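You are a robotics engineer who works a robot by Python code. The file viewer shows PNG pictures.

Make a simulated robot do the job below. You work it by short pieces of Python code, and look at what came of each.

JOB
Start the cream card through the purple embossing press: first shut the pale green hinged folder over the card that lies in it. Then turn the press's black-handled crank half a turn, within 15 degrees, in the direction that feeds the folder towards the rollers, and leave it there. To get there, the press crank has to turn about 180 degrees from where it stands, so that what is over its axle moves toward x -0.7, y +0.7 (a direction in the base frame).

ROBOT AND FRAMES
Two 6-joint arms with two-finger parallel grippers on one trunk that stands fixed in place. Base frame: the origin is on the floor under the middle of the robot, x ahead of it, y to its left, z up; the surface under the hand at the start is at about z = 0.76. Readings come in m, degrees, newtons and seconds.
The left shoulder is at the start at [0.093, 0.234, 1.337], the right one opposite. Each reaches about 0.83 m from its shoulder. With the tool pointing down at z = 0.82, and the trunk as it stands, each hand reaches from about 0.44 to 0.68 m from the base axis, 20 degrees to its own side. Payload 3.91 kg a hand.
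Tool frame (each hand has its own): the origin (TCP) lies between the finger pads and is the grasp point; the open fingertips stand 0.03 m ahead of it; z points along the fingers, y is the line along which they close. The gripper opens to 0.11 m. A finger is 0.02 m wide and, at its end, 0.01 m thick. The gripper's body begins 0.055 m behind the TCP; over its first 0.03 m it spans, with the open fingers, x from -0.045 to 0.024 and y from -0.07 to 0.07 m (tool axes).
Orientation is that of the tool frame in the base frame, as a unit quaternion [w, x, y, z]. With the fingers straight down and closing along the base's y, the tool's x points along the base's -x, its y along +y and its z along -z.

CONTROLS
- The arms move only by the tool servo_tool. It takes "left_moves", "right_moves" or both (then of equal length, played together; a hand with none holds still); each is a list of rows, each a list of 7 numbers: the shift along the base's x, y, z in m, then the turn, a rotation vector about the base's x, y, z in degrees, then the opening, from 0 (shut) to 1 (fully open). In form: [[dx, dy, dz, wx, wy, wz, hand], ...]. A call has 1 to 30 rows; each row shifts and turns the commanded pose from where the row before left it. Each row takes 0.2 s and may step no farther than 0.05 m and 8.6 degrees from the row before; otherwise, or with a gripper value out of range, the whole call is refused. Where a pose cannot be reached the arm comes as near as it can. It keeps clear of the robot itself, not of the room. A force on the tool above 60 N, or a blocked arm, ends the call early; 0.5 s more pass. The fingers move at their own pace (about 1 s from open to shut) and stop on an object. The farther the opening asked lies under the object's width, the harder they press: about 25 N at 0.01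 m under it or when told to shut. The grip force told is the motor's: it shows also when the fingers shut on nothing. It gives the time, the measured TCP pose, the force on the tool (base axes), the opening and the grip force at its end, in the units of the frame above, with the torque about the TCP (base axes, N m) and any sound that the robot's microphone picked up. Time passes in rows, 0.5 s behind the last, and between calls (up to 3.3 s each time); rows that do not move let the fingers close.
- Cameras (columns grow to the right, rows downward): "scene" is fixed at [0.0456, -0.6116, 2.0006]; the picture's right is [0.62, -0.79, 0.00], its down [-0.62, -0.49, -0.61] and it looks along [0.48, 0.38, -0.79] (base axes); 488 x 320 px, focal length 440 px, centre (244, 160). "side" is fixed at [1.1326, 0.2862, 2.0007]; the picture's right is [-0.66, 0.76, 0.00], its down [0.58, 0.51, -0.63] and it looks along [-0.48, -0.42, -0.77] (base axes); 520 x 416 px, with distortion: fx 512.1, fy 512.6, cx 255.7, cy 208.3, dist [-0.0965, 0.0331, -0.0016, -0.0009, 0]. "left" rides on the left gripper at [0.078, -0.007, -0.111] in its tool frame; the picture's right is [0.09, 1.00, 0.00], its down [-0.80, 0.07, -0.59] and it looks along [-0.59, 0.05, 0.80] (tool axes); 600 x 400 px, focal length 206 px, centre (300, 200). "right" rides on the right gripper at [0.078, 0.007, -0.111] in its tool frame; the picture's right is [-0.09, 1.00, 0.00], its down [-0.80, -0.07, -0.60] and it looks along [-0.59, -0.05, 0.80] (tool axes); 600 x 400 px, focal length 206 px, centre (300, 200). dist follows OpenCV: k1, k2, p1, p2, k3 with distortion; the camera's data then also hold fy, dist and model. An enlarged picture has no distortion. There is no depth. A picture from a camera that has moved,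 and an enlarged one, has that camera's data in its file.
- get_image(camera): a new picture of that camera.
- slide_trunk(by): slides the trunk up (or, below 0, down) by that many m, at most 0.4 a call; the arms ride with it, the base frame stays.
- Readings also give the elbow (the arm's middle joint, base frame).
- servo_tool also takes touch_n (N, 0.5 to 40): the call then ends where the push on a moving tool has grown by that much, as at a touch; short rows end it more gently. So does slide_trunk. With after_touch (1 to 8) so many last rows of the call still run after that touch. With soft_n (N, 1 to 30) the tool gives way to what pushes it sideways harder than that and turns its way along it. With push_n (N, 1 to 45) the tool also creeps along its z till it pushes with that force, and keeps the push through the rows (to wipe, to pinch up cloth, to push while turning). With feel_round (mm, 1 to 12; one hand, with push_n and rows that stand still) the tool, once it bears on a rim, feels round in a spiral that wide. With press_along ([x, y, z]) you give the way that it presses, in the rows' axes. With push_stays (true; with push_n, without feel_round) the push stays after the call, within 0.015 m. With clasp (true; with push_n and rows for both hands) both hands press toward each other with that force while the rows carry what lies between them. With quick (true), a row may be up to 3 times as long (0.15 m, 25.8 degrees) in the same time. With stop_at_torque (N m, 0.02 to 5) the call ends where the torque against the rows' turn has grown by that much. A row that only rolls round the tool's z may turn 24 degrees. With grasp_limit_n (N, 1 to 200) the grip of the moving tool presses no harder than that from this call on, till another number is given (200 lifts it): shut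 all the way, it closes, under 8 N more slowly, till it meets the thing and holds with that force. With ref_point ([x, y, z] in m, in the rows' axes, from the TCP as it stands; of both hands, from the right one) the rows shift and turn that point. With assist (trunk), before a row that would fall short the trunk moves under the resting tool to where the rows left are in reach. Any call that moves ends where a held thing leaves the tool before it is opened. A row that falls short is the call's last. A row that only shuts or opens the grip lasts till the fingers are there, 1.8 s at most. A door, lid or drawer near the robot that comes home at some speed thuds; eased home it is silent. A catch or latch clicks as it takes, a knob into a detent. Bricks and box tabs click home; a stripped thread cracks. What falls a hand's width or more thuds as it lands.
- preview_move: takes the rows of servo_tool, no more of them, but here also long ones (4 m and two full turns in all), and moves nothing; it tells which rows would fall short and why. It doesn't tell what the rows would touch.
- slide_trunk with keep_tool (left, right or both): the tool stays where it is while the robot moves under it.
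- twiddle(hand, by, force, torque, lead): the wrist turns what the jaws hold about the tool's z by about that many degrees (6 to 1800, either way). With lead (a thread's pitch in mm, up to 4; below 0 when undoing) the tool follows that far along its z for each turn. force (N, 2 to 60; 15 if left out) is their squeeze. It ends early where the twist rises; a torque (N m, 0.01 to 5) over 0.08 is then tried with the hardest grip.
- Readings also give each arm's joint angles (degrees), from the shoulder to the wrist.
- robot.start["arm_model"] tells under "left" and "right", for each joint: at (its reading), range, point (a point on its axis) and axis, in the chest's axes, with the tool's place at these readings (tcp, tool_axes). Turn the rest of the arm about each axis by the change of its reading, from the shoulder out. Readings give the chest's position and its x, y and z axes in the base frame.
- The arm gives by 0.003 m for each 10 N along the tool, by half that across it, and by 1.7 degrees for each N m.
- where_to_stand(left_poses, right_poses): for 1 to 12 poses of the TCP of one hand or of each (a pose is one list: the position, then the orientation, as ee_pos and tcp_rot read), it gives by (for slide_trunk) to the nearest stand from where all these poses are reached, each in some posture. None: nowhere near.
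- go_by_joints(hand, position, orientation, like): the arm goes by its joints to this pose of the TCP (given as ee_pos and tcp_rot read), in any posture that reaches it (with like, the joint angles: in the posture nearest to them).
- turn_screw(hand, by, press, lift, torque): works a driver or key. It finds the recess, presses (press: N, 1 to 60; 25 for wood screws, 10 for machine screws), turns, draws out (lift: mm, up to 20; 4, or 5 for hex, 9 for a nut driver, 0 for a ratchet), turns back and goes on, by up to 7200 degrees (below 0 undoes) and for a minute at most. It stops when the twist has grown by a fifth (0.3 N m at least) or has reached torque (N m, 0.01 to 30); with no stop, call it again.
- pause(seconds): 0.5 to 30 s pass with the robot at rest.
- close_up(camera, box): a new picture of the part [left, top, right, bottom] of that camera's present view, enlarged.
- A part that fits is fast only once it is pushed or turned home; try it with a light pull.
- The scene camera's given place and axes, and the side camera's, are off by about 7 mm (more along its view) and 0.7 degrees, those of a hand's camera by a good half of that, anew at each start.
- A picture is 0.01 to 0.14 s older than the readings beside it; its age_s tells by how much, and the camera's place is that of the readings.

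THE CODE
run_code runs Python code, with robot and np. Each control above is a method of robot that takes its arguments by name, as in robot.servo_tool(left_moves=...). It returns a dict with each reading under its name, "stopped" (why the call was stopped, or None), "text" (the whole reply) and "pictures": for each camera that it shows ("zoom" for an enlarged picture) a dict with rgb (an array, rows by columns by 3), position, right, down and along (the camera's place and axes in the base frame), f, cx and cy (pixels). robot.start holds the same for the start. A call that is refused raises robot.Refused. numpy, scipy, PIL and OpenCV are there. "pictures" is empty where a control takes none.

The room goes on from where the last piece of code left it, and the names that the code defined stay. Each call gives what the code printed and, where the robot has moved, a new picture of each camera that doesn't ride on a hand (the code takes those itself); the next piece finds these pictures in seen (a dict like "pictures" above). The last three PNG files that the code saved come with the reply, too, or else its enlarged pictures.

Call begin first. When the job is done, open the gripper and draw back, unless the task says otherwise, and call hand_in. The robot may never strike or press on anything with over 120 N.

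Request:
begin()

```text
The code runs in /workdir/runs/start0.
clock: 0.0
left_ee_pos: [0.6421, 0.2333, 1.0249]
left_tcp_rot: [-0.001, 0.0, 1.0, 0.001]
left_force: [0.3, -0.8, -0.3]
left_wrist_torque: [0.03, -0.02, -0.02]
left_gripper_width: 0.11
left_grasp_force: 0.0
left_joint angles: [47.7, 11.0, 0.0, 67.2, 13.2, -113.5, 7.9]
left_elbow: [0.3639, 0.2668, 1.12]
right_ee_pos: [0.4131, -0.4347, 1.1278]
right_tcp_rot: [0.002, 0.0, 1.0, 0.002]
right_force: [0.3, 0.4, 0.8]
right_wrist_torque: [-0.05, 0.0, 0.0]
right_gripper_width: 0.1099
right_grasp_force: 0.1
right_joint angles: [16.9, 65.8, 0.0, 115.5, 75.6, -114.4, 30.1]
right_elbow: [0.1702, -0.5505, 1.2023]
trunk travel left (down, up): [-0.826, 0.114]
chest position: [0.0057, -0.0012, 1.3298]
chest axes: [[1.0, 0.0002, -0.0042], [-0.0002, 1.0, 0.0014], [0.0042, -0.0014, 1.0]]
at 0 s; pictures: scene, side
```

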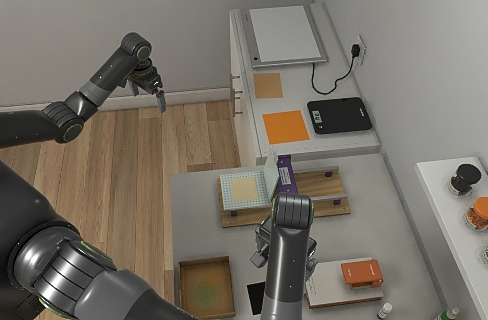

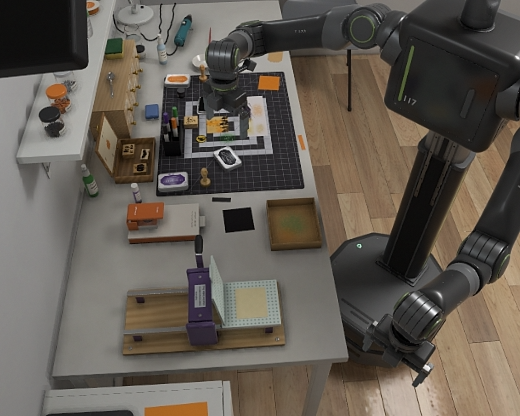

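```python
from PIL import Image
import json
def sv(p,name,scale=1):
    im=Image.fromarray(np.asarray(p['rgb']).astype(np.uint8))
    if scale!=1: im=im.resize((int(im.width*scale),int(im.height*scale)),Image.LANCZOS)
    im.save(name)
r=robot.close_up(camera='side',box=[110,220,310,380]); zs=r['pictures']['zoom']; sv(zs,'a.png')
r=robot.close_up(camera='scene',box=[200,130,370,260]); zc=r['pictures']['zoom']; sv(zc,'b.png')
print(zs['rgb'].shape,{k:v for k,v in zs.items() if k!='rgb'})
print(zc['rgb'].shape,{k:v for k,v in zc.items() if k!='rgb'})
print(robot.start['arm_model'])
print(robot.start.keys())
for c in ['scene','side']: print({k:v for k,v in robot.start['pictures'][c].items() if k!='rgb'})
```

```text
(417, 520, 3) {'position': array([1.1326, 0.2862, 2.0007]), 'right': array([-0.655 ,  0.7556,  0.    ]), 'down': array([ 0.5845,  0.5067, -0.6337]), 'along': array([-0.4788, -0.4151, -0.7736]), 'f': 1308.7, 'cx': 379.1, 'cy': -30.0, 'age_s': 0.104}
(320, 488, 3) {'position': array([ 0.0456, -0.6116,  2.0006]), 'right': array([ 0.6177, -0.7864,  0.    ]), 'down': array([-0.6216, -0.4882, -0.6126]), 'along': array([ 0.4818,  0.3784, -0.7904]), 'f': 1082.1, 'cx': 143.1, 'cy': 73.8, 'age_s': 0.092}
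{'left': {'at': [47.71, 10.99, 0.0, 67.16, 13.18, -113.55, 7.9], 'range': [[-66.0, 170.0], [-23.0, 147.0], [0.0, 0.0], [2.0, 144.0], [-164.0, 164.0], [-115.0, 115.0], [-172.0, 172.0]], 'point': [[0.0744, 0.1668, 0.0003], [0.0872, 0.2354, 0.0057], [0.165, 0.2469, -0.0638], [0.36, 0.2699, -0.2117], [0.4525, 0.2617, -0.1918], [0.631, 0.237, -0.1116], [0.6314, 0.2369, -0.1666]], 'axis': [[0.001, -0.9692, -0.2461], [0.6699, -0.182, 0.7198], [0.0, 0.0, 0.0], [-0.0421, -0.9772, -0.2079], [-0.9051, 0.1255, -0.4063], [-0.1375, -0.9905, 0.0004], [-0.0073, 0.0014, 1.0]], 'slides': [False, False, False, False, False, False, False], 'tcp': [0.6323, 0.2367, -0.3016], 'tool_axes': [[-1.0, 0.0, -0.0073], [0.0, 1.0, -0.0014], [0.0073, -0.0014, -1.0]]}, 'right': {'at': [16.91, 65.76, 0.0, 115.53, 75.56, -114.42, 30.05], 'range': [[-66.0, 170.0], [-23.0, 147.0], [0.0, 0.0], [2.0, 144.0], [-164.0, 164.0], [-115.0, 115.0], [-172.0, 172.0]], 'point': [[0.0744, -0.1632, 0.0007], [0.0794, -0.233, 0.0016], [0.0986, -0.3281, -0.0386], [0.1626, -0.5485, -0.1266], [0.2468, -0.522, -0.0918], [0.4013, -0.4321, -0.0084], [0.4019, -0.4321, -0.0634]], 'axis': [[-0.001, -0.9686, 0.2487], [-0.9555, -0.0724, -0.2858], [0.0, 0.0, 0.0], [-0.2312, -0.4177, 0.8787], [0.7834, 0.4556, 0.4227], [0.501, -0.8654, 0.0042], [0.011, 0.0015, -0.9999]], 'slides': [False, False, False, False, False, False, False], 'tcp': [0.4034, -0.4319, -0.1984], 'tool_axes': [[-0.9999, -0.0003, -0.011], [-0.0003, 1.0, 0.0015], [0.011, 0.0015, -0.9999]]}}
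dict_keys(['stopped', 'text', 'clock', 'left_ee_pos', 'left_tcp_rot', 'left_force', 'left_wrist_torque', 'left_gripper_width', 'left_grasp_force', 'left_joint angles', 'left_elbow', 'right_ee_pos', 'right_tcp_rot', 'right_force', 'right_wrist_torque', 'right_gripper_width', 'right_grasp_force', 'right_joint angles', 'right_elbow', 'trunk travel left (down, up)', 'chest position', 'chest axes', 'pictures', 'arm_model'])
{'position': array([ 0.0456, -0.6116,  2.0006]), 'right': array([ 0.6177, -0.7864,  0.    ]), 'down': array([-0.6216, -0.4882, -0.6126]), 'along': array([ 0.4818,  0.3784, -0.7904]), 'f': 439.6, 'cx': 244.0, 'cy': 160.0, 'age_s': 0.092}
{'position': array([1.1326, 0.2862, 2.0007]), 'right': array([-0.655 ,  0.7556,  0.    ]), 'down': array([ 0.5845,  0.5067, -0.6337]), 'along': array([-0.4788, -0.4151, -0.7736]), 'f': 512.1, 'cx': 255.7, 'cy': 208.3, 'fy': 512.6, 'dist': array([-0.0965,  0.0331, -0.0016, -0.0009,  0.    ]), 'model': 'radial', 'age_s': 0.104}
at 0 s; pictures: a.png, b.png
```

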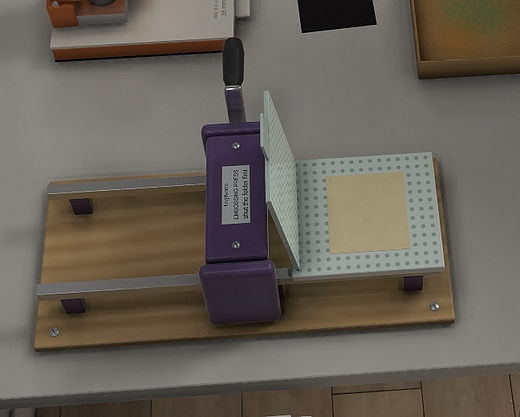

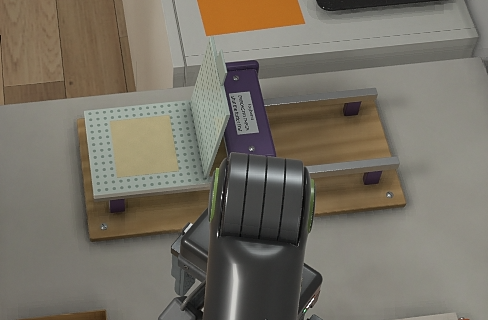

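```python
import cv2
from scipy.spatial.transform import Rotation as R
def ray(p,u,v):
    if 'dist' in p and p.get('dist') is not None:
        K=np.array([[p['f'],0,p['cx']],[0,p.get('fy',p['f']),p['cy']],[0,0,1]])
        x,y=cv2.undistortPoints(np.array([[[u,v]]],float),K,np.array(p['dist'],float))[0,0]
    else:
        x=(u-p['cx'])/p['f']; y=(v-p['cy'])/p['f']
    d=np.array(p['along'])+x*np.array(p['right'])+y*np.array(p['down'])
    return np.array(p['position'],float),d/np.linalg.norm(d)
def onz(p,u,v,z):
    o,d=ray(p,u,v); return o+d*(z-o[2])/d[2]
def tri(*obs):
    A=np.zeros((3,3));b=np.zeros(3);rs=[]
    for p,u,v in obs:
        o,d=ray(p,u,v);M=np.eye(3)-np.outer(d,d);A+=M;b+=M@o;rs.append((o,M))
    X=np.linalg.solve(A,b)
    return X,[round(float(np.linalg.norm(M@(X-o))),4) for o,M in rs]
def proj(p,X):
    d=np.array(X)-np.array(p['position']);z=d@p['along'];x=d@p['right']/z;y=d@p['down']/z
    if 'dist' in p and p.get('dist') is not None:
        k1,k2,p1,p2,k3=p['dist'];r2=x*x+y*y;k=1+k1*r2+k2*r2*r2
        x,y=x*k+2*p1*x*y+p2*(r2+2*x*x),y*k+p1*(r2+2*y*y)+2*p2*x*y
    return np.array([p['cx']+p['f']*x,p['cy']+p.get('fy',p['f'])*y])
np.set_printoptions(precision=4,suppress=True)
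for n,a,b in [('board corner near-right',(454,322),(82,121)),('board far left',(35,351),(377,89)),('folder nr',(444,268),(85,111)),('folder fr',(432,153),(93,193)),('card',(410,248),(111,121)),('card',(405,172),(115,177)),('card',(329,253),(170,116)),('card',(326,175),(177,172)),('screw',(236,244),(236,77)),('screw',(236,145),(251,149)),('lid top',(267,204),(211,36)),('lid top',(266,92),(226,118))]:
    print(n,tri((zs,*a),(zc,*b)))
pl=robot.get_image(camera='left')['pictures']['left'];sv(pl,'a.png',1.5)
pr=robot.get_image(camera='right')['pictures']['right'];sv(pr,'b.png',1.5)
r=robot.close_up(camera='side',box=[170,225,250,289]); zs2=r['pictures']['zoom']; sv(zs2,'c.png',1.5)
```

```text
board corner near-right (array([ 0.67  , -0.0159,  0.7865]), [0.0011, 0.0011])
board far left (array([ 0.9618, -0.3047,  0.791 ]), [0.0026, 0.0026])
folder nr (array([ 0.655 , -0.0406,  0.8474]), [0.0036, 0.0036])
folder fr (array([ 0.5644, -0.1299,  0.8491]), [0.0038, 0.0038])
card (array([ 0.6618, -0.0784,  0.8502]), [0.003, 0.003])
card (array([ 0.5995, -0.1365,  0.8489]), [0.0037, 0.0037])
card (array([ 0.7166, -0.1338,  0.8494]), [0.0036, 0.0036])
card (array([ 0.654 , -0.1937,  0.849 ]), [0.0045, 0.0045])
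screw (array([ 0.7859, -0.1853,  0.9036]), [0.0032, 0.0032])
screw (array([ 0.7088, -0.2624,  0.9001]), [0.0033, 0.0033])
lid top (array([ 0.7654, -0.1568,  0.9838]), [0.004, 0.004])
lid top (array([ 0.6793, -0.2414,  0.9798]), [0.0043, 0.0043])
at 0 s; pictures: a.png, b.png, c.png
```

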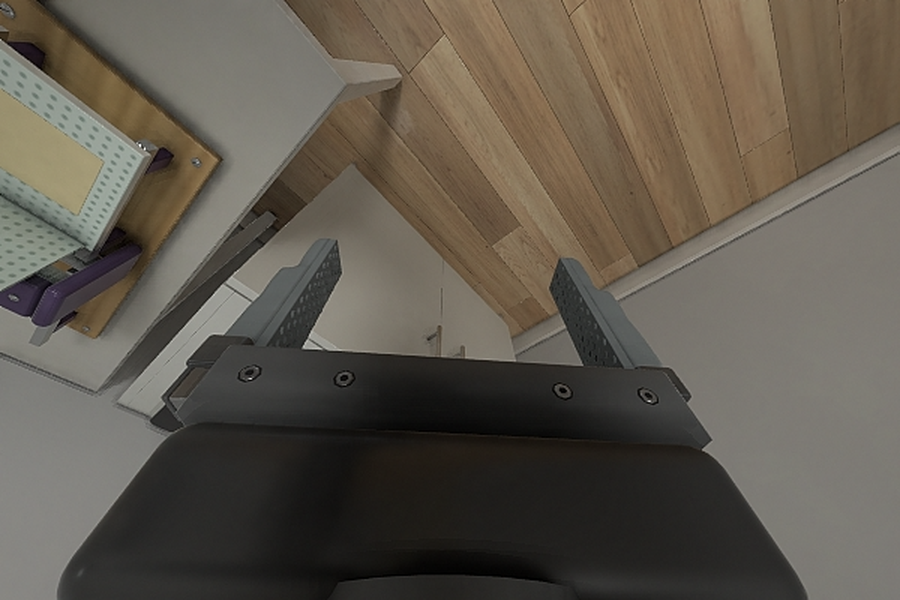

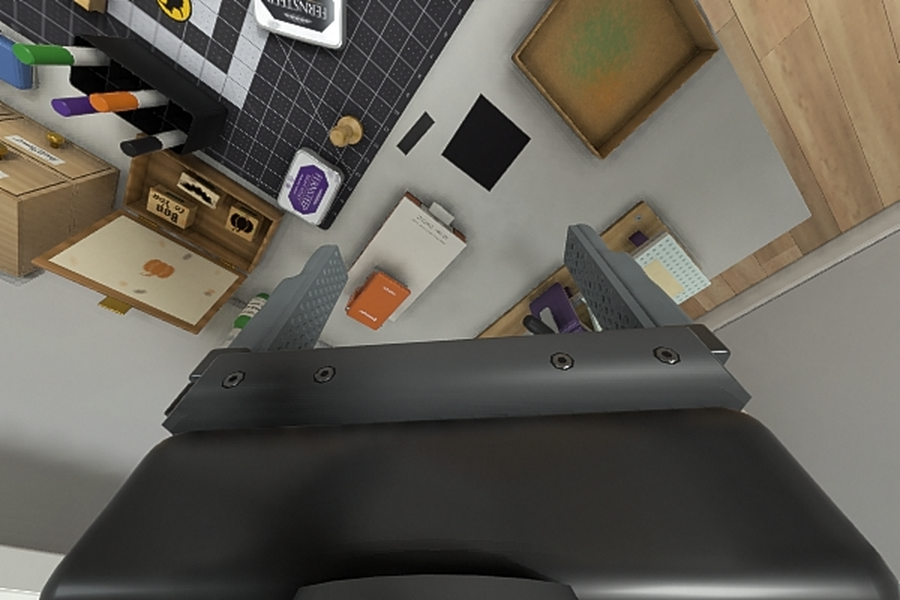

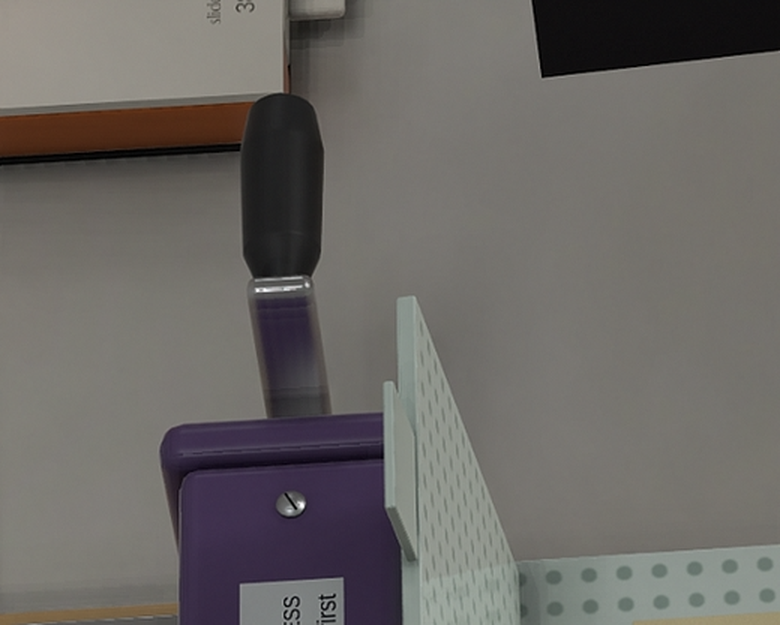

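```python
st=dict(robot.start)
def q2R(q): return R.from_quat([q[1],q[2],q[3],q[0]])
def R2q(r):
    x,y,z,w=r.as_quat(); return [float(w),float(x),float(y),float(z)]
def upd(r):
    global st
    st.update({k:v for k,v in r.items() if k!='pictures'}); return r
def pose(h): return np.array(st[h+'_ee_pos'],float),q2R(st[h+'_tcp_rot'])
def frame(z,y=None,x=None):
    z=np.array(z,float);z/=np.linalg.norm(z)
    if y is not None:
        y=np.array(y,float);y=y-z*(y@z);y/=np.linalg.norm(y);x=np.cross(y,z)
    else:
        x=np.array(x,float);x=x-z*(x@z);x/=np.linalg.norm(x);y=np.cross(z,x)
    return R.from_matrix(np.stack([x,y,z],1))
grip={'left':1.0,'right':1.0}
def rows_to(p0,r0,p1,r1,g,step=0.03,ast=6,n=None):
    dp=np.array(p1)-p0; w=np.degrees((r1*r0.inv()).as_rotvec())
    if n is None: n=max(1,int(np.ceil(max(np.linalg.norm(dp)/step,np.linalg.norm(w)/ast))))
    return [[*map(float,dp/n),*map(float,w/n),float(g)] for _ in range(n)]
def show(h,r=None):
    p,q=pose(h)
    print(h,'p',p,'z',q.as_matrix()[:,2],'y',q.as_matrix()[:,1],'F',st[h+'_force'],'T',st[h+'_wrist_torque'],'w',st[h+'_gripper_width'],'gf',st[h+'_grasp_force'],'J',st[h+'_joint angles'],'elb',st[h+'_elbow'],'stop',st['stopped'])
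def play(h,rows,**kw):
    for i in range(0,len(rows),30):
        r=upd(robot.servo_tool(**{h+'_moves':rows[i:i+30]},**kw))
        if r['stopped']: break
    return r
def goto(h,p1,r1=None,g=None,step=0.03,ast=6,**kw):
    p0,r0=pose(h)
    if r1 is None: r1=r0
    if g is not None: grip[h]=g
    r=play(h,rows_to(p0,r0,p1,r1,grip[h],step,ast),**kw); show(h); return r
def prev(h,poses):
    p0,r0=pose(h);rows=[]
    for p1,r1 in poses:
        rows+=rows_to(p0,r0,p1,r1,grip[h],n=1);p0,r0=np.array(p1),r1
    r=robot.preview_move(**{h+'_moves':rows});print(r['text']);return r
def pic(c,name=None,s=1.5):
    p=robot.get_image(camera=c)['pictures'][c]
    if name: sv(p,name,s)
    return p
def zoom(c,box,name=None,s=1.5):
    p=robot.close_up(camera=c,box=[int(b) for b in box])['pictures']['zoom']
    if name: sv(p,name,s)
    return p
U=np.array([1,-1,0])/2**.5; A=np.array([1,1,0])/2**.5; Z=np.array([0,0,1.])
r1=frame(A*np.sin(np.radians(30))-Z*np.cos(np.radians(30)),y=-U)
print(r1.as_matrix())
prev('right',[([0.57,-0.38,1.08],r1)])
```

```text
[[-0.6124 -0.7071  0.3536]
 [-0.6124  0.7071  0.3536]
 [-0.5     0.     -0.866 ]]
every row is in reach
at 0 s; pictures: scene, side
```

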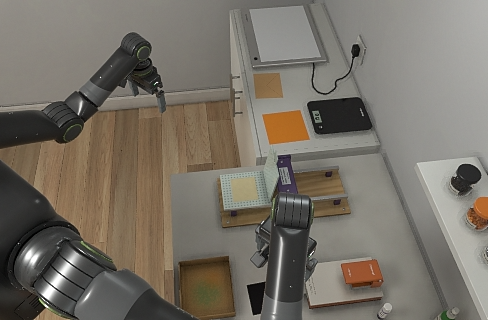

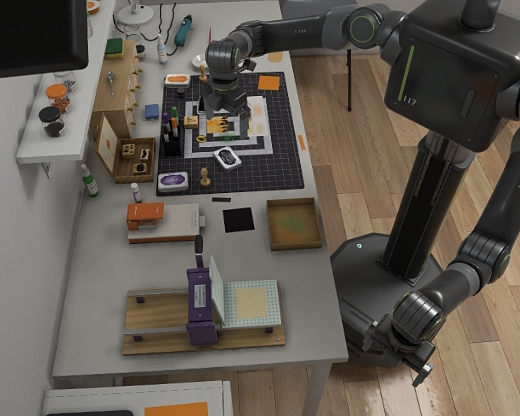

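```python
goto('right',[0.57,-0.38,1.08],r1)
p1=pic('right','a.png')
print({k:v for k,v in p1.items() if k!='rgb'})
z1=zoom('right',[180,30,450,210],'b.png')
```

```text
right p [ 0.5675 -0.3814  1.0809] z [ 0.3546  0.3557 -0.8647] y [-0.7067  0.7075  0.0013] F [-0.5, 0.6, -0.9] T [0.0, 0.01, -0.04] w 0.1099 gf 0.1 J [25.3, 46.4, 0.0, 94.2, 66.1, -91.6, -30.7] elb [0.2312, -0.4786, 1.1247] stop None
{'position': array([ 0.4768, -0.4646,  1.1385]), 'right': array([-0.6509,  0.7577,  0.0465]), 'down': array([0.3297, 0.2269, 0.9164]), 'along': array([ 0.6838,  0.6118, -0.3976]), 'f': 206.1, 'cx': 300.0, 'cy': 200.0, 'age_s': 0.079}
at 2 s; pictures: scene, side, a.png, b.png
```

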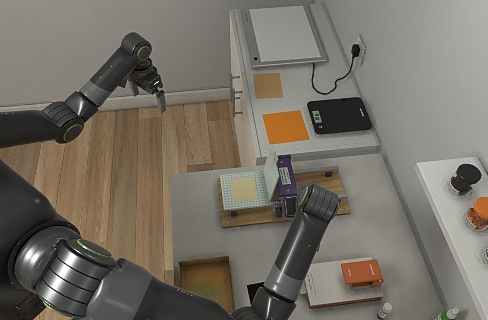

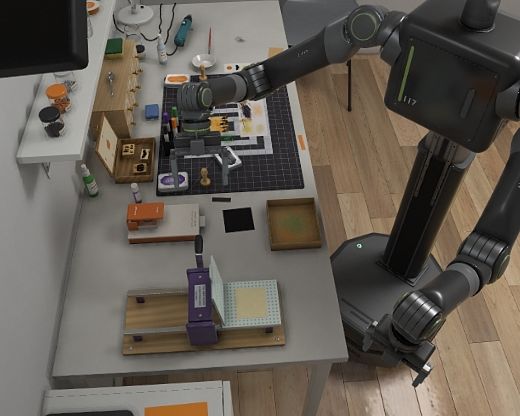

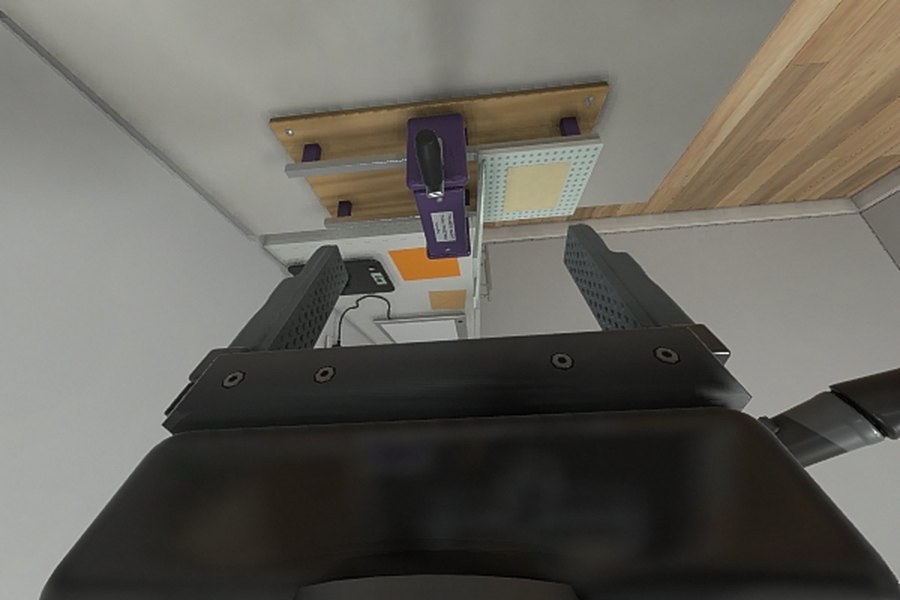

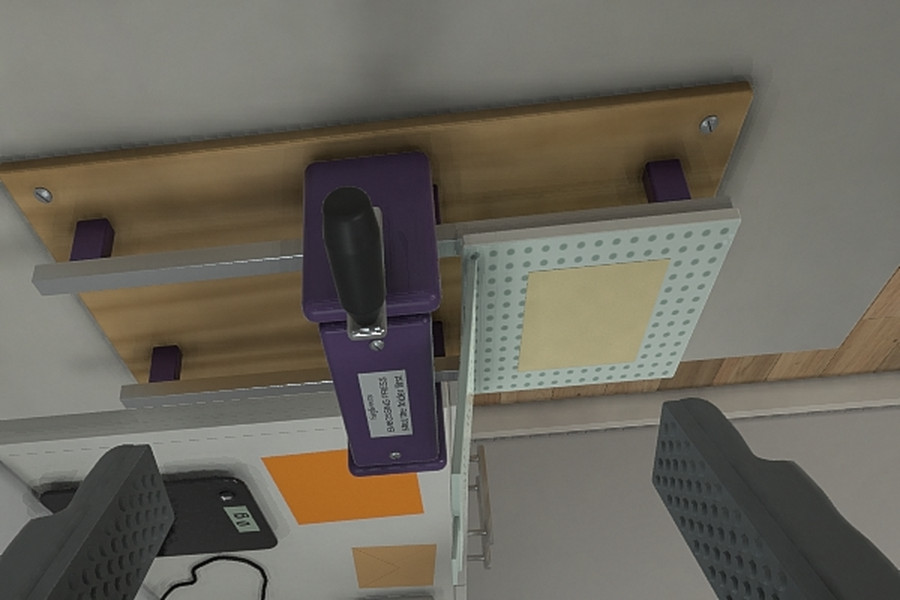

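```python
def P(u,a,z): return U*u+A*a+Z*z
def L(X): return np.array([X@U,X@A,X[2]])
r2=frame(U*np.sin(np.radians(35))-Z*np.cos(np.radians(35)),y=A)
pp=P(0.55,0.22,1.02);print(pp)
r=prev('right',[(pp,r2)])
if 'every row' in r['text']:
    goto('right',pp,r2)
    p2=pic('right','a.png')
    z2=zoom('right',[220,40,460,200],'b.png')
```

```text
[ 0.5445 -0.2333  1.02  ]
every row is in reach
right p [ 0.5458 -0.2289  1.0207] z [ 0.3992 -0.4084 -0.8209] y [ 0.707   0.7072 -0.008 ] F [-0.5, -0.6, 0.4] T [-0.01, -0.03, 0.01] w 0.1099 gf 0.1 J [21.8, -10.1, 0.0, 106.8, -36.4, -101.3, 36.2] elb [0.2252, -0.1639, 1.0185] stop None
at 7 s; pictures: scene, side, a.png, b.png
```

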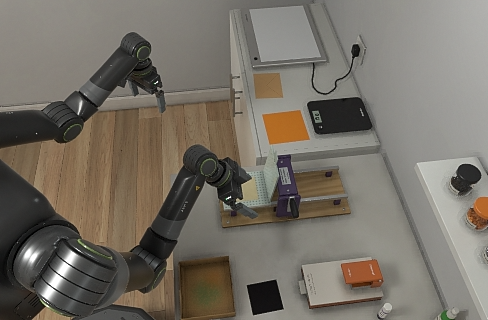

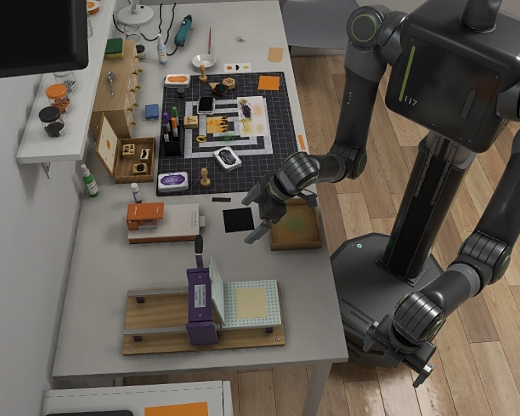

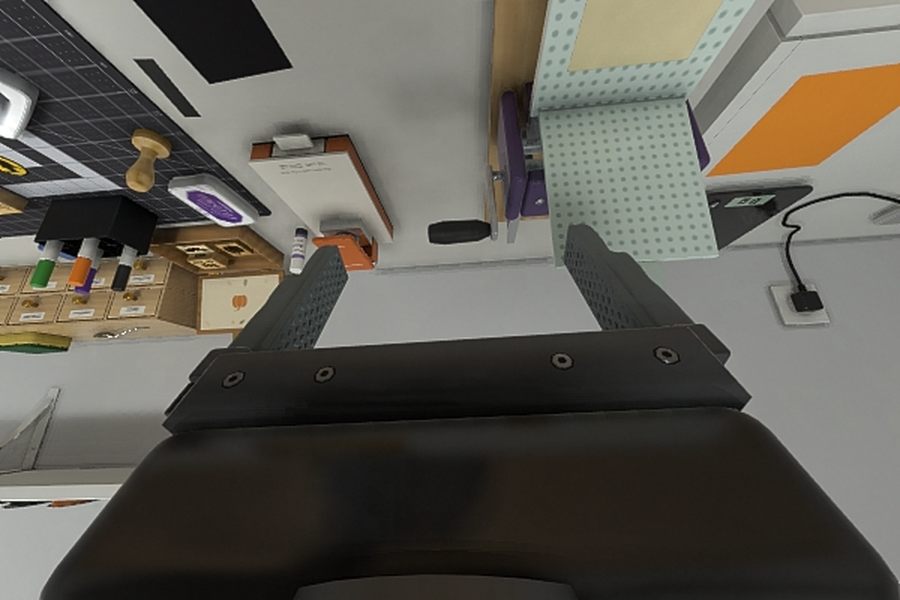

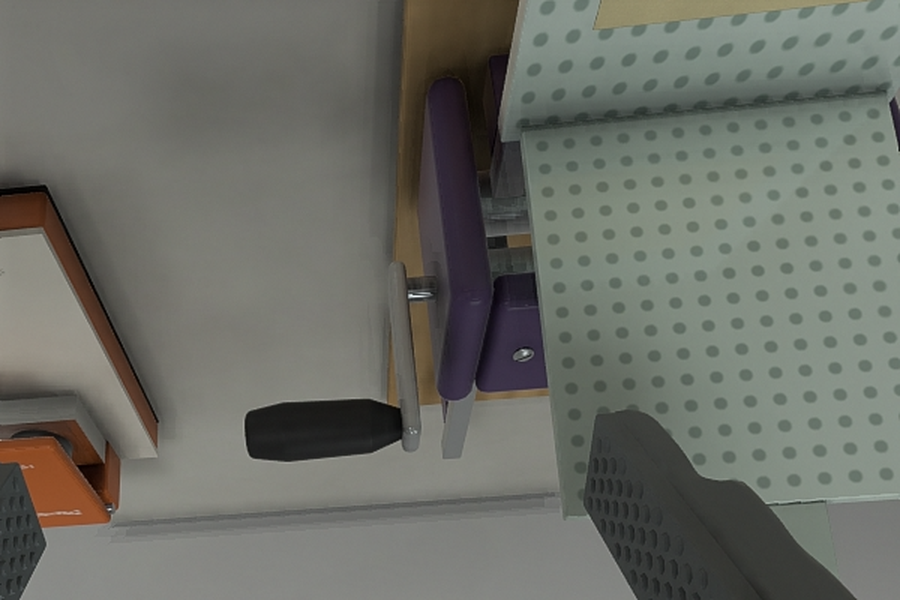

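```python
def T(name,*obs):
    X,e=tri(*[(p,u/1.5,v/1.5) for p,u,v in obs]);print(name,'base',X,'uaz',L(X),e);return X
T('screw',(z1,377,345),(z2,523,354))
T('card',(z1,528,271),(z2,595,29))
T('handle end',(z1,346,207),(z2,246,433))
T('handle root',(z1,367,322),(z2,402,425))
T('lid top near',(z1,459,485),(z2,565,518))
T('hinge near',(z1,475,255),(z2,522,130))
T('hinge far',(z1,472,390),(z2,888,93))
T('lid top far',(z1,462,586),(p2,718,256))
T('handle end side',(zs2,282,108),(z2,246,433))
T('handle root side',(zs2,282,280),(z2,402,425))
T('screw side',(zs2,290,503),(z2,523,354),(z1,377,345))
zc2=zoom('scene',[250,140,340,230],'a.png',2)
zc3=zoom('scene',[265,185,325,225],'b.png',2)
```

```text
screw base [ 0.7054 -0.2698  0.8771] uaz [0.6895 0.308  0.8771] [0.0024, 0.0024]
card base [ 0.6497 -0.1987  0.8231] uaz [0.5999 0.3189 0.8231] [0.0032, 0.0032]
handle end base [ 0.6273 -0.349   0.9045] uaz [0.6904 0.1968 0.9045] [0.001, 0.001]
handle root base [ 0.6701 -0.3052  0.906 ] uaz [0.6897 0.258  0.906 ] [0.0015, 0.0015]
lid top near base [ 0.6747 -0.246   0.9688] uaz [0.651  0.3032 0.9688] [0.0006, 0.0006]
hinge near base [ 0.6605 -0.2329  0.8249] uaz [0.6317 0.3023 0.8249] [0.0035, 0.0035]
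hinge far base [ 0.7465 -0.1452  0.8249] uaz [0.6305 0.4252 0.8249] [0.0037, 0.0037]
lid top far base [ 0.7588 -0.1589  0.9717] uaz [0.649  0.4242 0.9717] [0.003, 0.003]
handle end side base [ 0.6273 -0.3504  0.9064] uaz [0.6914 0.1958 0.9064] [0.0022, 0.0022]
handle root side base [ 0.6692 -0.3069  0.9098] uaz [0.6902 0.2562 0.9098] [0.0036, 0.0036]
screw side base [ 0.7038 -0.2719  0.8794] uaz [0.6899 0.3054 0.8794] [0.0035, 0.0038, 0.0027]
at 7 s; pictures: a.png, b.png
```

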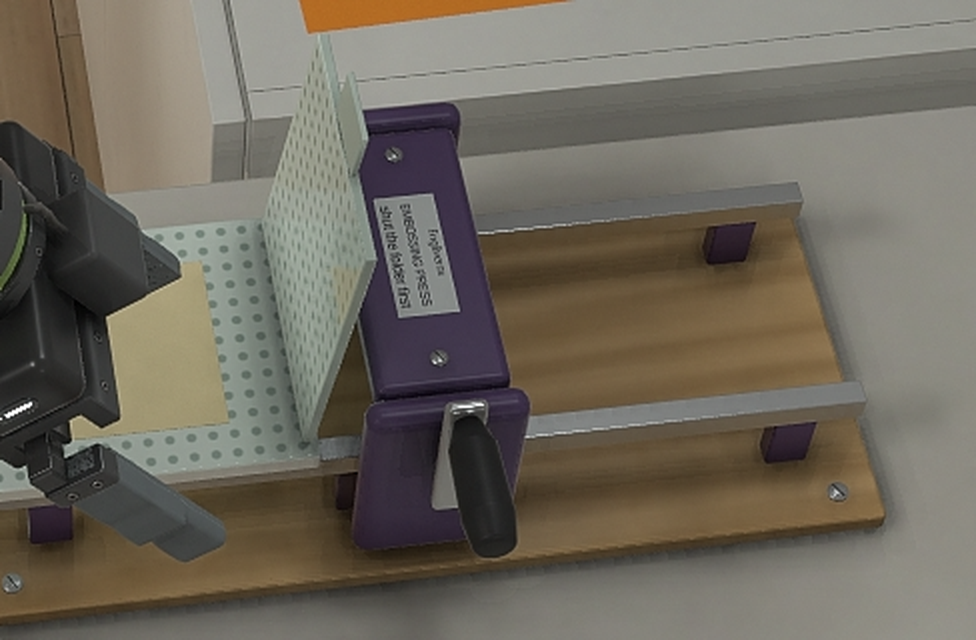

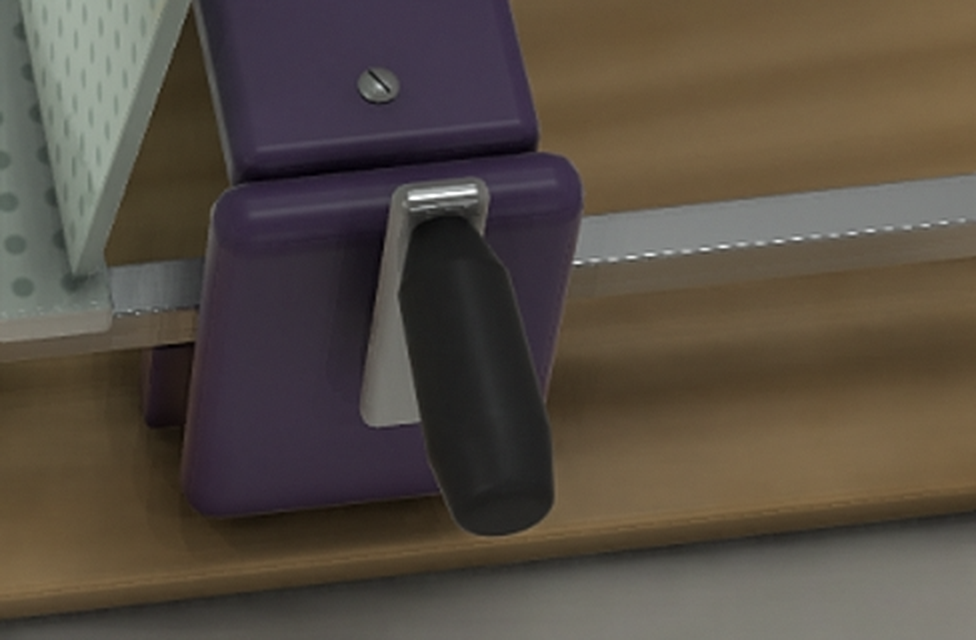

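```python
HU,HZ,AC=0.632,0.826,0.364
def dvec(deg): return -U*np.cos(np.radians(deg))+Z*np.sin(np.radians(deg))
def toolR(psi):
    return frame(-dvec(psi),x=-A)
def lidpose(phi,psi,rad=0.162,back=0.018):
    tip=P(HU,AC,HZ)+rad*dvec(phi)
    return tip+back*dvec(psi),toolR(psi)
print(toolR(90).as_matrix())
up=(P(0.56,0.27,1.09),r2)
pre=lidpose(97,78,back=0.075)
print(pre[0],L(pre[0]))
r=prev('right',[up,pre,lidpose(97,78),lidpose(75,68),lidpose(50,55),lidpose(25,42),lidpose(0,32)])
```

```text
[[-0.7071 -0.7071  0.    ]
 [-0.7071  0.7071 -0.    ]
 [ 0.     -0.     -1.    ]]
[ 0.7072 -0.1924  1.0602] [0.6361 0.364  1.0602]
right hand would fall short: row 5, 6, 7 (row 5: the arm would meet the robot's body; short by 0.012 m and 2.0 degrees; no clear posture reaches the last pose from here; with assist the robot looks for a place from which the rows are in reach)
at 7 s; pictures: scene, side
```

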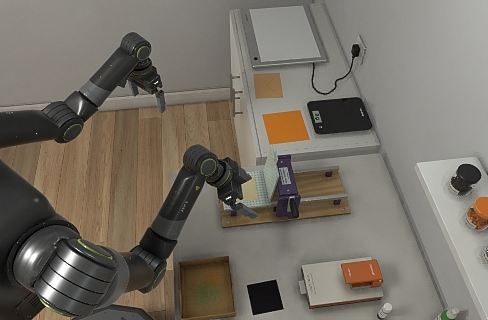

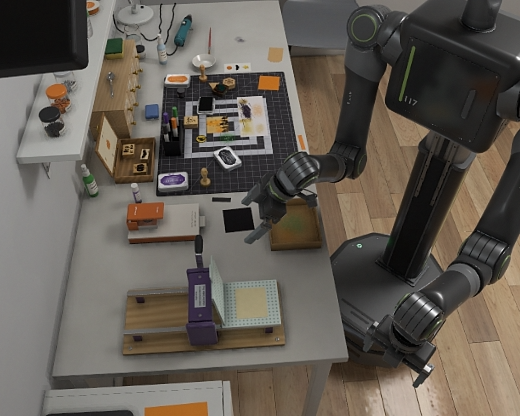

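```python
def toolR(psi,beta=0):
    b=np.radians(beta)
    y=-dvec(psi+90)
    return frame(-dvec(psi)*np.cos(b)+A*np.sin(b),y=y)
def lidpose(phi,psi,beta,rad=0.162,back=0.018):
    tip=P(HU,AC,HZ)+rad*dvec(phi)
    r=toolR(psi,beta)
    return tip-back*r.as_matrix()[:,2],r
for beta in [20,30,40,50]:
    print(beta)
    r=prev('right',[up,lidpose(97,85,beta,back=0.075),lidpose(97,85,beta),lidpose(75,72,beta),lidpose(50,55,beta),lidpose(25,42,beta),lidpose(0,30,beta),lidpose(0,30,beta,rad=0.2)])
```

```text
20
right hand would fall short: row 5, 6, 7, 8 (row 5: the arm would meet the robot's body; short by 0.015 m and 3.0 degrees; no clear posture reaches the last pose from here; with assist the robot looks for a place from which the rows are in reach)
30
right hand would fall short: row 5, 6, 7, 8 (row 5: the arm would meet the robot's body; short by 0.011 m and 2.0 degrees; no clear posture reaches the last pose from here; with assist the robot looks for a place from which the rows are in reach)
40
right hand would fall short: row 6, 7, 8 (row 6: the arm would meet the robot's body; short by 0.07 m and 12.0 degrees; no clear posture reaches the last pose from here; it does with the tool turned by [11.0, -11.0, 26.0] degrees about the base axes; with assist the robot looks for a place from which the rows are in reach)
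50
right hand would fall short: row 6, 7, 8 (row 6: the arm would meet the robot's body; short by 0.03 m and 5.0 degrees; the last pose is in reach with the trunk moved by -0.6 m; with assist the robot looks for a place from which the rows are in reach)
at 7 s; pictures: scene, side
```

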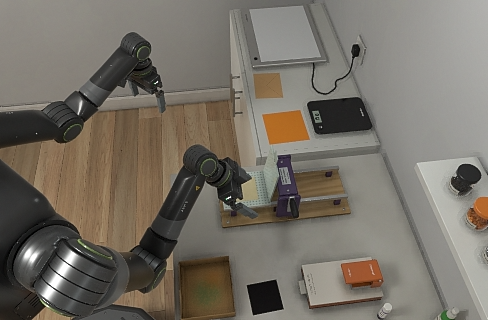

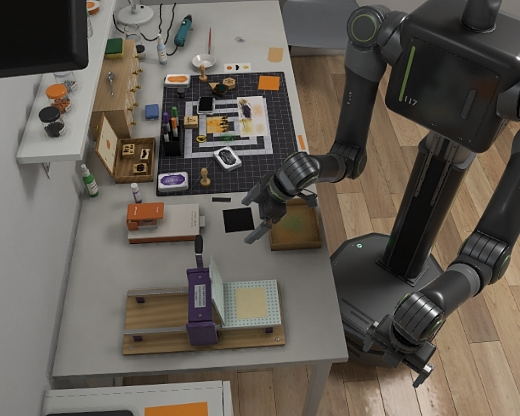

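```python
def pl7(p,r): return [*map(float,p),*R2q(r)]
for beta in [0,10]:
  for psi0 in [45,50,55]:
    ps=[lidpose(97,psi0,beta,back=0.06),lidpose(97,psi0,beta),lidpose(75,psi0,beta),lidpose(50,45,beta),lidpose(25,38,beta),lidpose(0,30,beta),lidpose(0,30,beta,rad=0.2)]
    r=robot.where_to_stand(left_poses=[pl7(*p) for p in ps]);print(beta,psi0,r['text'])
CU,CZ,CR=0.689,0.846,0.06
for tilt in [20,30,40]:
    rr=frame(A*np.sin(np.radians(tilt))-Z*np.cos(np.radians(tilt)),y=-U)
    ps=[(P(CU-CR*np.sin(t),0.21,CZ+CR*np.cos(t)+0.01),rr) for t in np.radians([0,45,90,135,180])]
    r=robot.where_to_stand(right_poses=[pl7(*p) for p in ps]);print(tilt,r['text'])
```

```text
0 45 by: None
0 50 by: None
0 55 by: None
10 45 by: None
10 50 by: None
10 55 by: None
20 by: -0.2
30 by: -0.3
40 by: -0.3
at 7 s; pictures: scene, side
```

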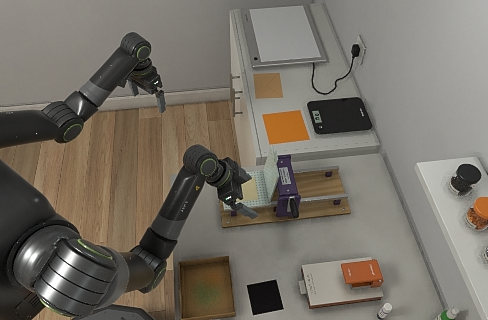

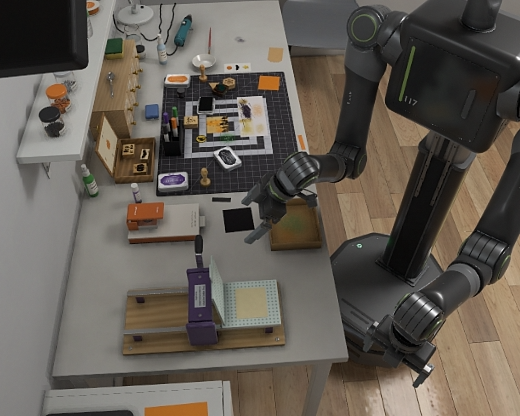

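```python
import time
t=time.time()
for phi,psi in [(97,25),(97,35),(97,45),(60,30),(60,45),(30,30),(30,45),(0,30),(0,45)]:
    out=[]
    for beta in [-20,0,20]:
        r=robot.where_to_stand(left_poses=[pl7(*lidpose(phi,psi,beta))]);out.append(r['text'])
    print('L',phi,psi,out)
for phi,psi in [(97,80),(60,60),(30,45),(30,60),(0,30),(0,45),(0,60)]:
    out=[]
    for beta in [0,20,40,55]:
        r=robot.where_to_stand(right_poses=[pl7(*lidpose(phi,psi,beta))]);out.append(r['text'])
    print('R',phi,psi,out)
print(time.time()-t)
```

```text
L 97 25 ['by: None', 'by: -0.3', 'by: None']
L 97 35 ['by: None', 'by: -0.2', 'by: None']
L 97 45 ['by: None', 'by: None', 'by: None']
L 60 30 ['by: -0.2', 'by: -0.4', 'by: -0.5']
L 60 45 ['by: -0.2', 'by: -0.3', 'by: -0.4']
L 30 30 ['by: -0.2', 'by: -0.4', 'by: -0.6']
L 30 45 ['by: -0.2', 'by: -0.4', 'by: None']
L 0 30 ['by: -0.3', 'by: -0.5', 'by: -0.6']
L 0 45 ['by: -0.2', 'by: None', 'by: None']
R 97 80 ['by: None', 'by: -0.1', 'by: -0.2', 'by: -0.2']
R 60 60 ['by: -0.1', 'by: 0.0', 'by: 0.0', 'by: 0.0']
R 30 45 ['by: None', 'by: None', 'by: -0.4', 'by: 0.0']
R 30 60 ['by: None', 'by: None', 'by: -0.3', 'by: 0.0']
R 0 30 ['by: None', 'by: None', 'by: -0.6', 'by: -0.5']
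R 0 45 ['by: None', 'by: None', 'by: -0.5', 'by: 0.0']
R 0 60 ['by: None', 'by: None', 'by: -0.4', 'by: 0.0']
7.995193958282471
at 7 s; pictures: scene, side
```

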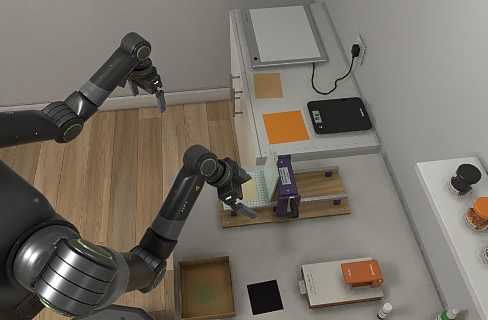

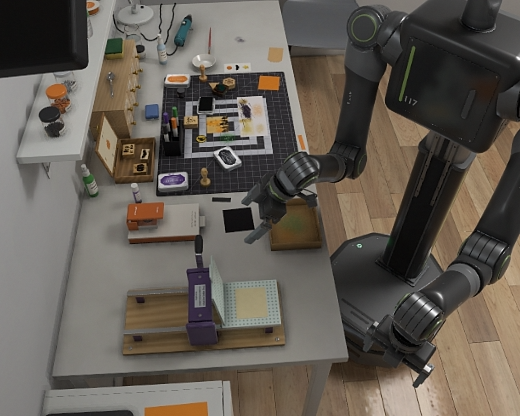

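```python
goto('right',P(0.57,0.20,1.07),frame(A*np.sin(np.radians(40))-Z*np.cos(np.radians(40)),y=-U))
r=upd(robot.slide_trunk(by=-0.15,keep_tool='both'));print(r['text'])
p3=pic('right','a.png')
z3=zoom('right',[150,30,420,210],'b.png')
for beta in [45,50,55,60]:
    print(beta)
    r=prev('right',[lidpose(97,90,beta,back=0.075),lidpose(97,90,beta),lidpose(75,75,beta),lidpose(50,60,beta),lidpose(25,48,beta),lidpose(0,40,beta),lidpose(0,40,beta,rad=0.2)])
```

```text
right p [ 0.5434 -0.2616  1.071 ] z [ 0.4503  0.4569 -0.7671] y [-0.7047  0.7095  0.009 ] F [0.2, -0.4, -0.1] T [-0.01, 0.01, -0.01] w 0.1099 gf 0.0 J [19.7, 32.1, 0.0, 110.7, 56.0, -88.9, -20.6] elb [0.2137, -0.4138, 1.0619] stop None
clock: 12.2
left_ee_pos: [0.6412, 0.2348, 1.0252]
left_tcp_rot: [-0.001, 0.0, 1.0, 0.001]
left_force: [-0.1, 0.5, 0.2]
left_wrist_torque: [0.03, 0.0, 0.0]
left_gripper_width: 0.11
left_grasp_force: 0.1
left_joint angles: [48.7, 11.4, 0.0, 68.6, 13.7, -115.9, 8.4]
left_elbow: [0.3706, 0.2723, 1.1057]
left hand out of reach, approached as far as the arm can: row 1
right_ee_pos: [0.5431, -0.2617, 1.0714]
right_tcp_rot: [0.314, -0.356, 0.87, 0.134]
right_force: [0.3, -0.1, -1.0]
right_wrist_torque: [0.0, -0.03, 0.01]
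right_gripper_width: 0.1099
right_grasp_force: 0.0
right_joint angles: [21.2, 33.4, 0.0, 111.8, 57.3, -90.2, -18.5]
right_elbow: [0.223, -0.4194, 1.0544]
trunk travel left (down, up): [-0.809, 0.131]
chest position: [0.0047, -0.0007, 1.3154]
chest axes: [[1.0, 0.0, -0.0043], [0.0, 1.0, 0.0007], [0.0043, -0.0007, 1.0]]
45
right hand would fall short: row 5, 6, 7 (row 5: the arm would meet the robot's body; short by 0.045 m and 7.0 degrees; no clear posture reaches the last pose from here; it does with the tool turned by [12.0, 9.0, 26.0] degrees about the base axes; with assist the robot looks for a place from which the rows are in reach)
50
right hand would fall short: row 5, 6, 7 (row 5: the arm would meet the robot's body; short by 0.026 m and 4.0 degrees; no clear posture reaches the last pose from here; it does with the tool turned by [10.0, 9.0, 27.0] degrees about the base axes; with assist the robot looks for a place from which the rows are in reach)
55
right hand would fall short: row 5, 6, 7 (row 5: the arm would meet the robot's body; short by 0.003 m and 0.0 degrees; the last pose is in reach with the trunk moved by -0.5 m; with assist the robot looks for a place from which the rows are in reach)
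60
right hand would fall short: row 7 (row 7: the arm would meet the robot's body; short by 0.027 m and 0.0 degrees; the last pose is in reach with the trunk moved by 0.1 m; with assist the robot looks for a place from which the rows are in reach)
at 12 s; pictures: scene, side, a.png, b.png
```

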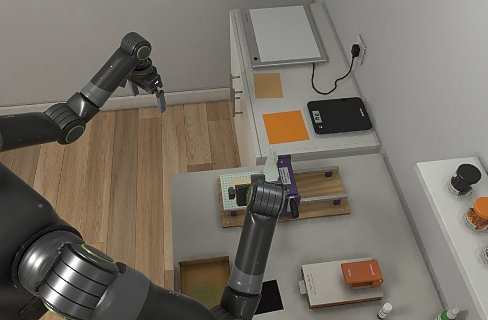

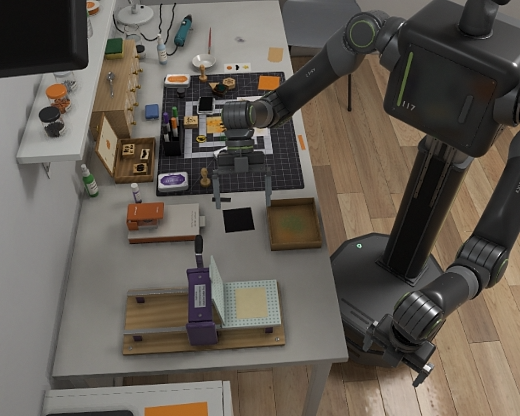

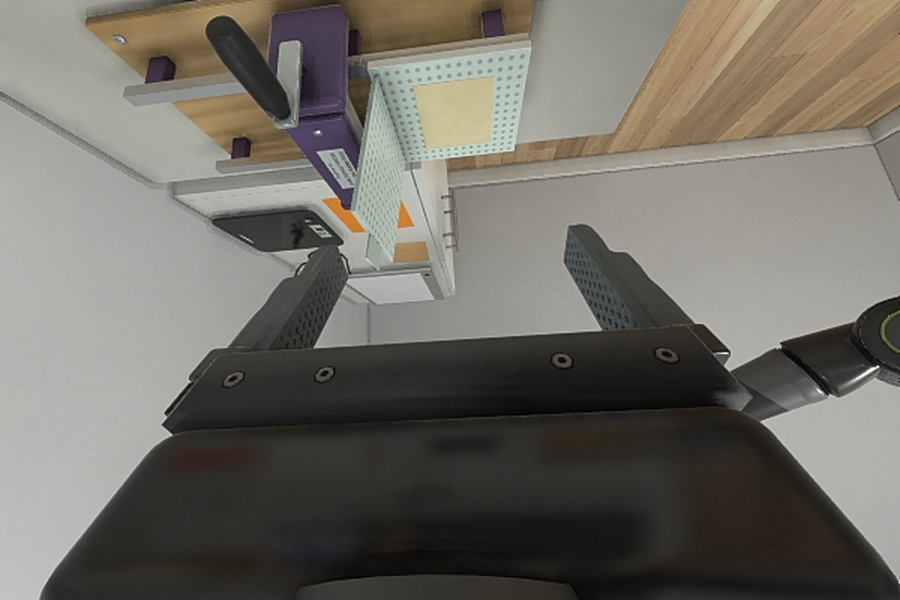

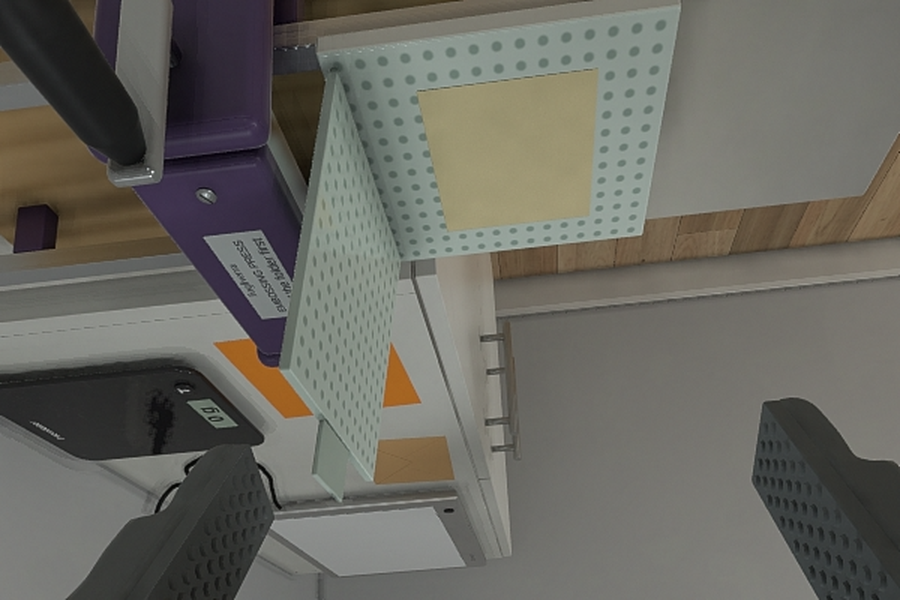

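```python
from scipy.optimize import least_squares
views={'z1':(z1,1.5,'R'),'z2':(z2,1.5,'R'),'p2':(p2,1.5,'R'),'z3':(z3,1.5,'R'),'p3':(p3,1.5,'R'),'zs':(zs,1,'S'),'zs2':(zs2,1.5,'S'),'zc':(zc,1,'C'),'zc2':(zc2,2,'C'),'zc3':(zc3,2,'C')}
obs={
'screwN':[('z1',377,345),('z2',523,354),('z3',206,196),('zs2',290,503),('zc2',438,357),('zc3',378,85)],
'screwF':[('z1',395,456),('zs',236,244),('zc2',393,154)],
'cardHN':[('z1',528,271),('z2',595,29),('z3',418,91),('zs',326,175),('zc2',229,423)],
'cardHF':[('z1',519,371),('z3',447,231),('zs',329,253),('zc2',203,263)],
'cardON':[('z1',671,260),('z3',598,69),('zs',405,172),('zc',115,177)],
'cardOF':[('z1',637,363),('z3',588,216),('zs',410,248),('zc',111,121)],
'baseON':[('z1',741,219),('z3',679,4),('zs',432,153),('zc',93,193)],
'baseOF':[('z1',674,377),('z3',642,236),('zs',444,268),('zc',85,111)],
'lidTN':[('z2',565,518),('z3',290,370),('zs2',414,297),('zc2',376,261)],
'lidTF':[('p2',718,256),('z3',373,479),('zc2',321,35)],
'hingeN':[('z2',522,130),('z3',339,72),('zc2',306,441)],
'hingeF':[('z2',888,93),('z3',401,258)],
'tabTN':[('z3',316,476),('zs2',389,382),('zc2',365,141)],
'tabTF':[('z3',341,499),('zs2',392,512),('zc2',349,74)],
'hend':[('z1',346,207),('z2',246,433),('zs2',282,110),('zc3',505,508),('p3',219,28)],
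'bscrewN':[('z1',43,195),('p3',120,40),('zc2',838,492)],
'bscrewO':[('z1',709,124),('zc2',11,582)],
}
def corr(p,e):
    M=np.stack([p['right'],p['down'],p['along']],1)
    M2=M@R.from_rotvec(e[3:]).as_matrix()
    q={k:v for k,v in p.items() if k!='rgb'};q['position']=np.array(p['position'])+M@e[:3];q['right'],q['down'],q['along']=M2.T
    return q
def BA():
    global E,PT
    names=list(obs)
    X0=[tri(*[(views[v][0],u/views[v][1],w/views[v][1]) for v,u,w in obs[n]])[0] for n in names]
    cams=sorted(set(v[2] for v in views.values()))
    def unp(x): return {c:x[6*i:6*i+6] for i,c in enumerate(cams)},x[6*len(cams):].reshape(-1,3)
    def res(x):
        E,X=unp(x);r=[]
        cv={k:corr(v[0],E[v[2]]) for k,v in views.items()}
        for n,Xi in zip(names,X):
            for v,u,w in obs[n]:
                p=cv[v];s=views[v][1];dist=np.linalg.norm(Xi-p['position'])
                r+=list((proj(p,Xi)-np.array([u,w])/s)/p['f']*dist/0.001)
        for c in cams:
            k=0.55 if c in 'RL' else 1
            r+=list(E[c][:3]/(np.array([0.005,0.005,0.01])*k))+list(E[c][3:]/np.radians(0.5*k))
        return np.array(r)
    s=least_squares(res,np.r_[np.zeros(6*len(cams)),np.ravel(X0)],loss='soft_l1')
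    E,X=unp(s.x);PT=dict(zip(names,X))
    for c in cams: print(c,E[c][:3],np.degrees(E[c][3:]))
    r=res(s.x);i=0
    for n in names:
        m=len(obs[n]);print(n,L(PT[n]),np.round(np.linalg.norm(r[i:i+2*m].reshape(-1,2),axis=1),1));i+=2*m
BA()
```

```text
C [-0.0003  0.0027 -0.0176] [-0.6053  0.2213 -0.1606]
R [-0.0006  0.0004  0.0039] [-0.4738 -0.2546 -0.1842]
S [ 0.0021 -0.0019 -0.0017] [-0.0502 -0.0952 -0.4351]
screwN [0.691  0.3054 0.8829] [0.5 0.  0.1 0.2 0.6 0.1]
screwF [0.6901 0.415  0.8842] [1.  0.4 0.5]
cardHN [0.6025 0.3154 0.831 ] [1.6 1.1 0.7 0.9 0.1]
cardHF [0.6025 0.4025 0.8316] [0.6 0.4 0.5 0.3]
cardON [0.5222 0.3161 0.8306] [0.8 1.1 1.  2.2]
cardOF [0.5231 0.4023 0.8325] [1.4 0.4 0.3 0.7]
baseON [0.4914 0.2941 0.8287] [0.2 1.  0.4 2.9]
baseOF [0.4909 0.4247 0.8305] [0.5 0.6 0.8 1. ]
lidTN [0.6535 0.3004 0.9694] [0.4 0.9 0.6 3. ]
lidTF [0.6524 0.4198 0.9693] [0.1 0.6 0.5]
hingeN [0.6333 0.3001 0.8338] [0.2 0.9 1.3]
hingeF [0.6325 0.4196 0.8332] [0.3 0.4]
tabTN [0.6574 0.3425 0.9953] [0.6 0.5 0.6]
tabTF [0.6571 0.3783 0.9939] [0.2 0.4 0.5]
hend [0.6918 0.1963 0.9093] [1.1 1.1 0.4 0.5 0.3]
bscrewN [0.8835 0.2835 0.7696] [0.8 0.5 0.2]
bscrewO [0.5004 0.2808 0.7703] [0.  0.1]
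at 12 s; pictures: none, as the robot has not moved
```

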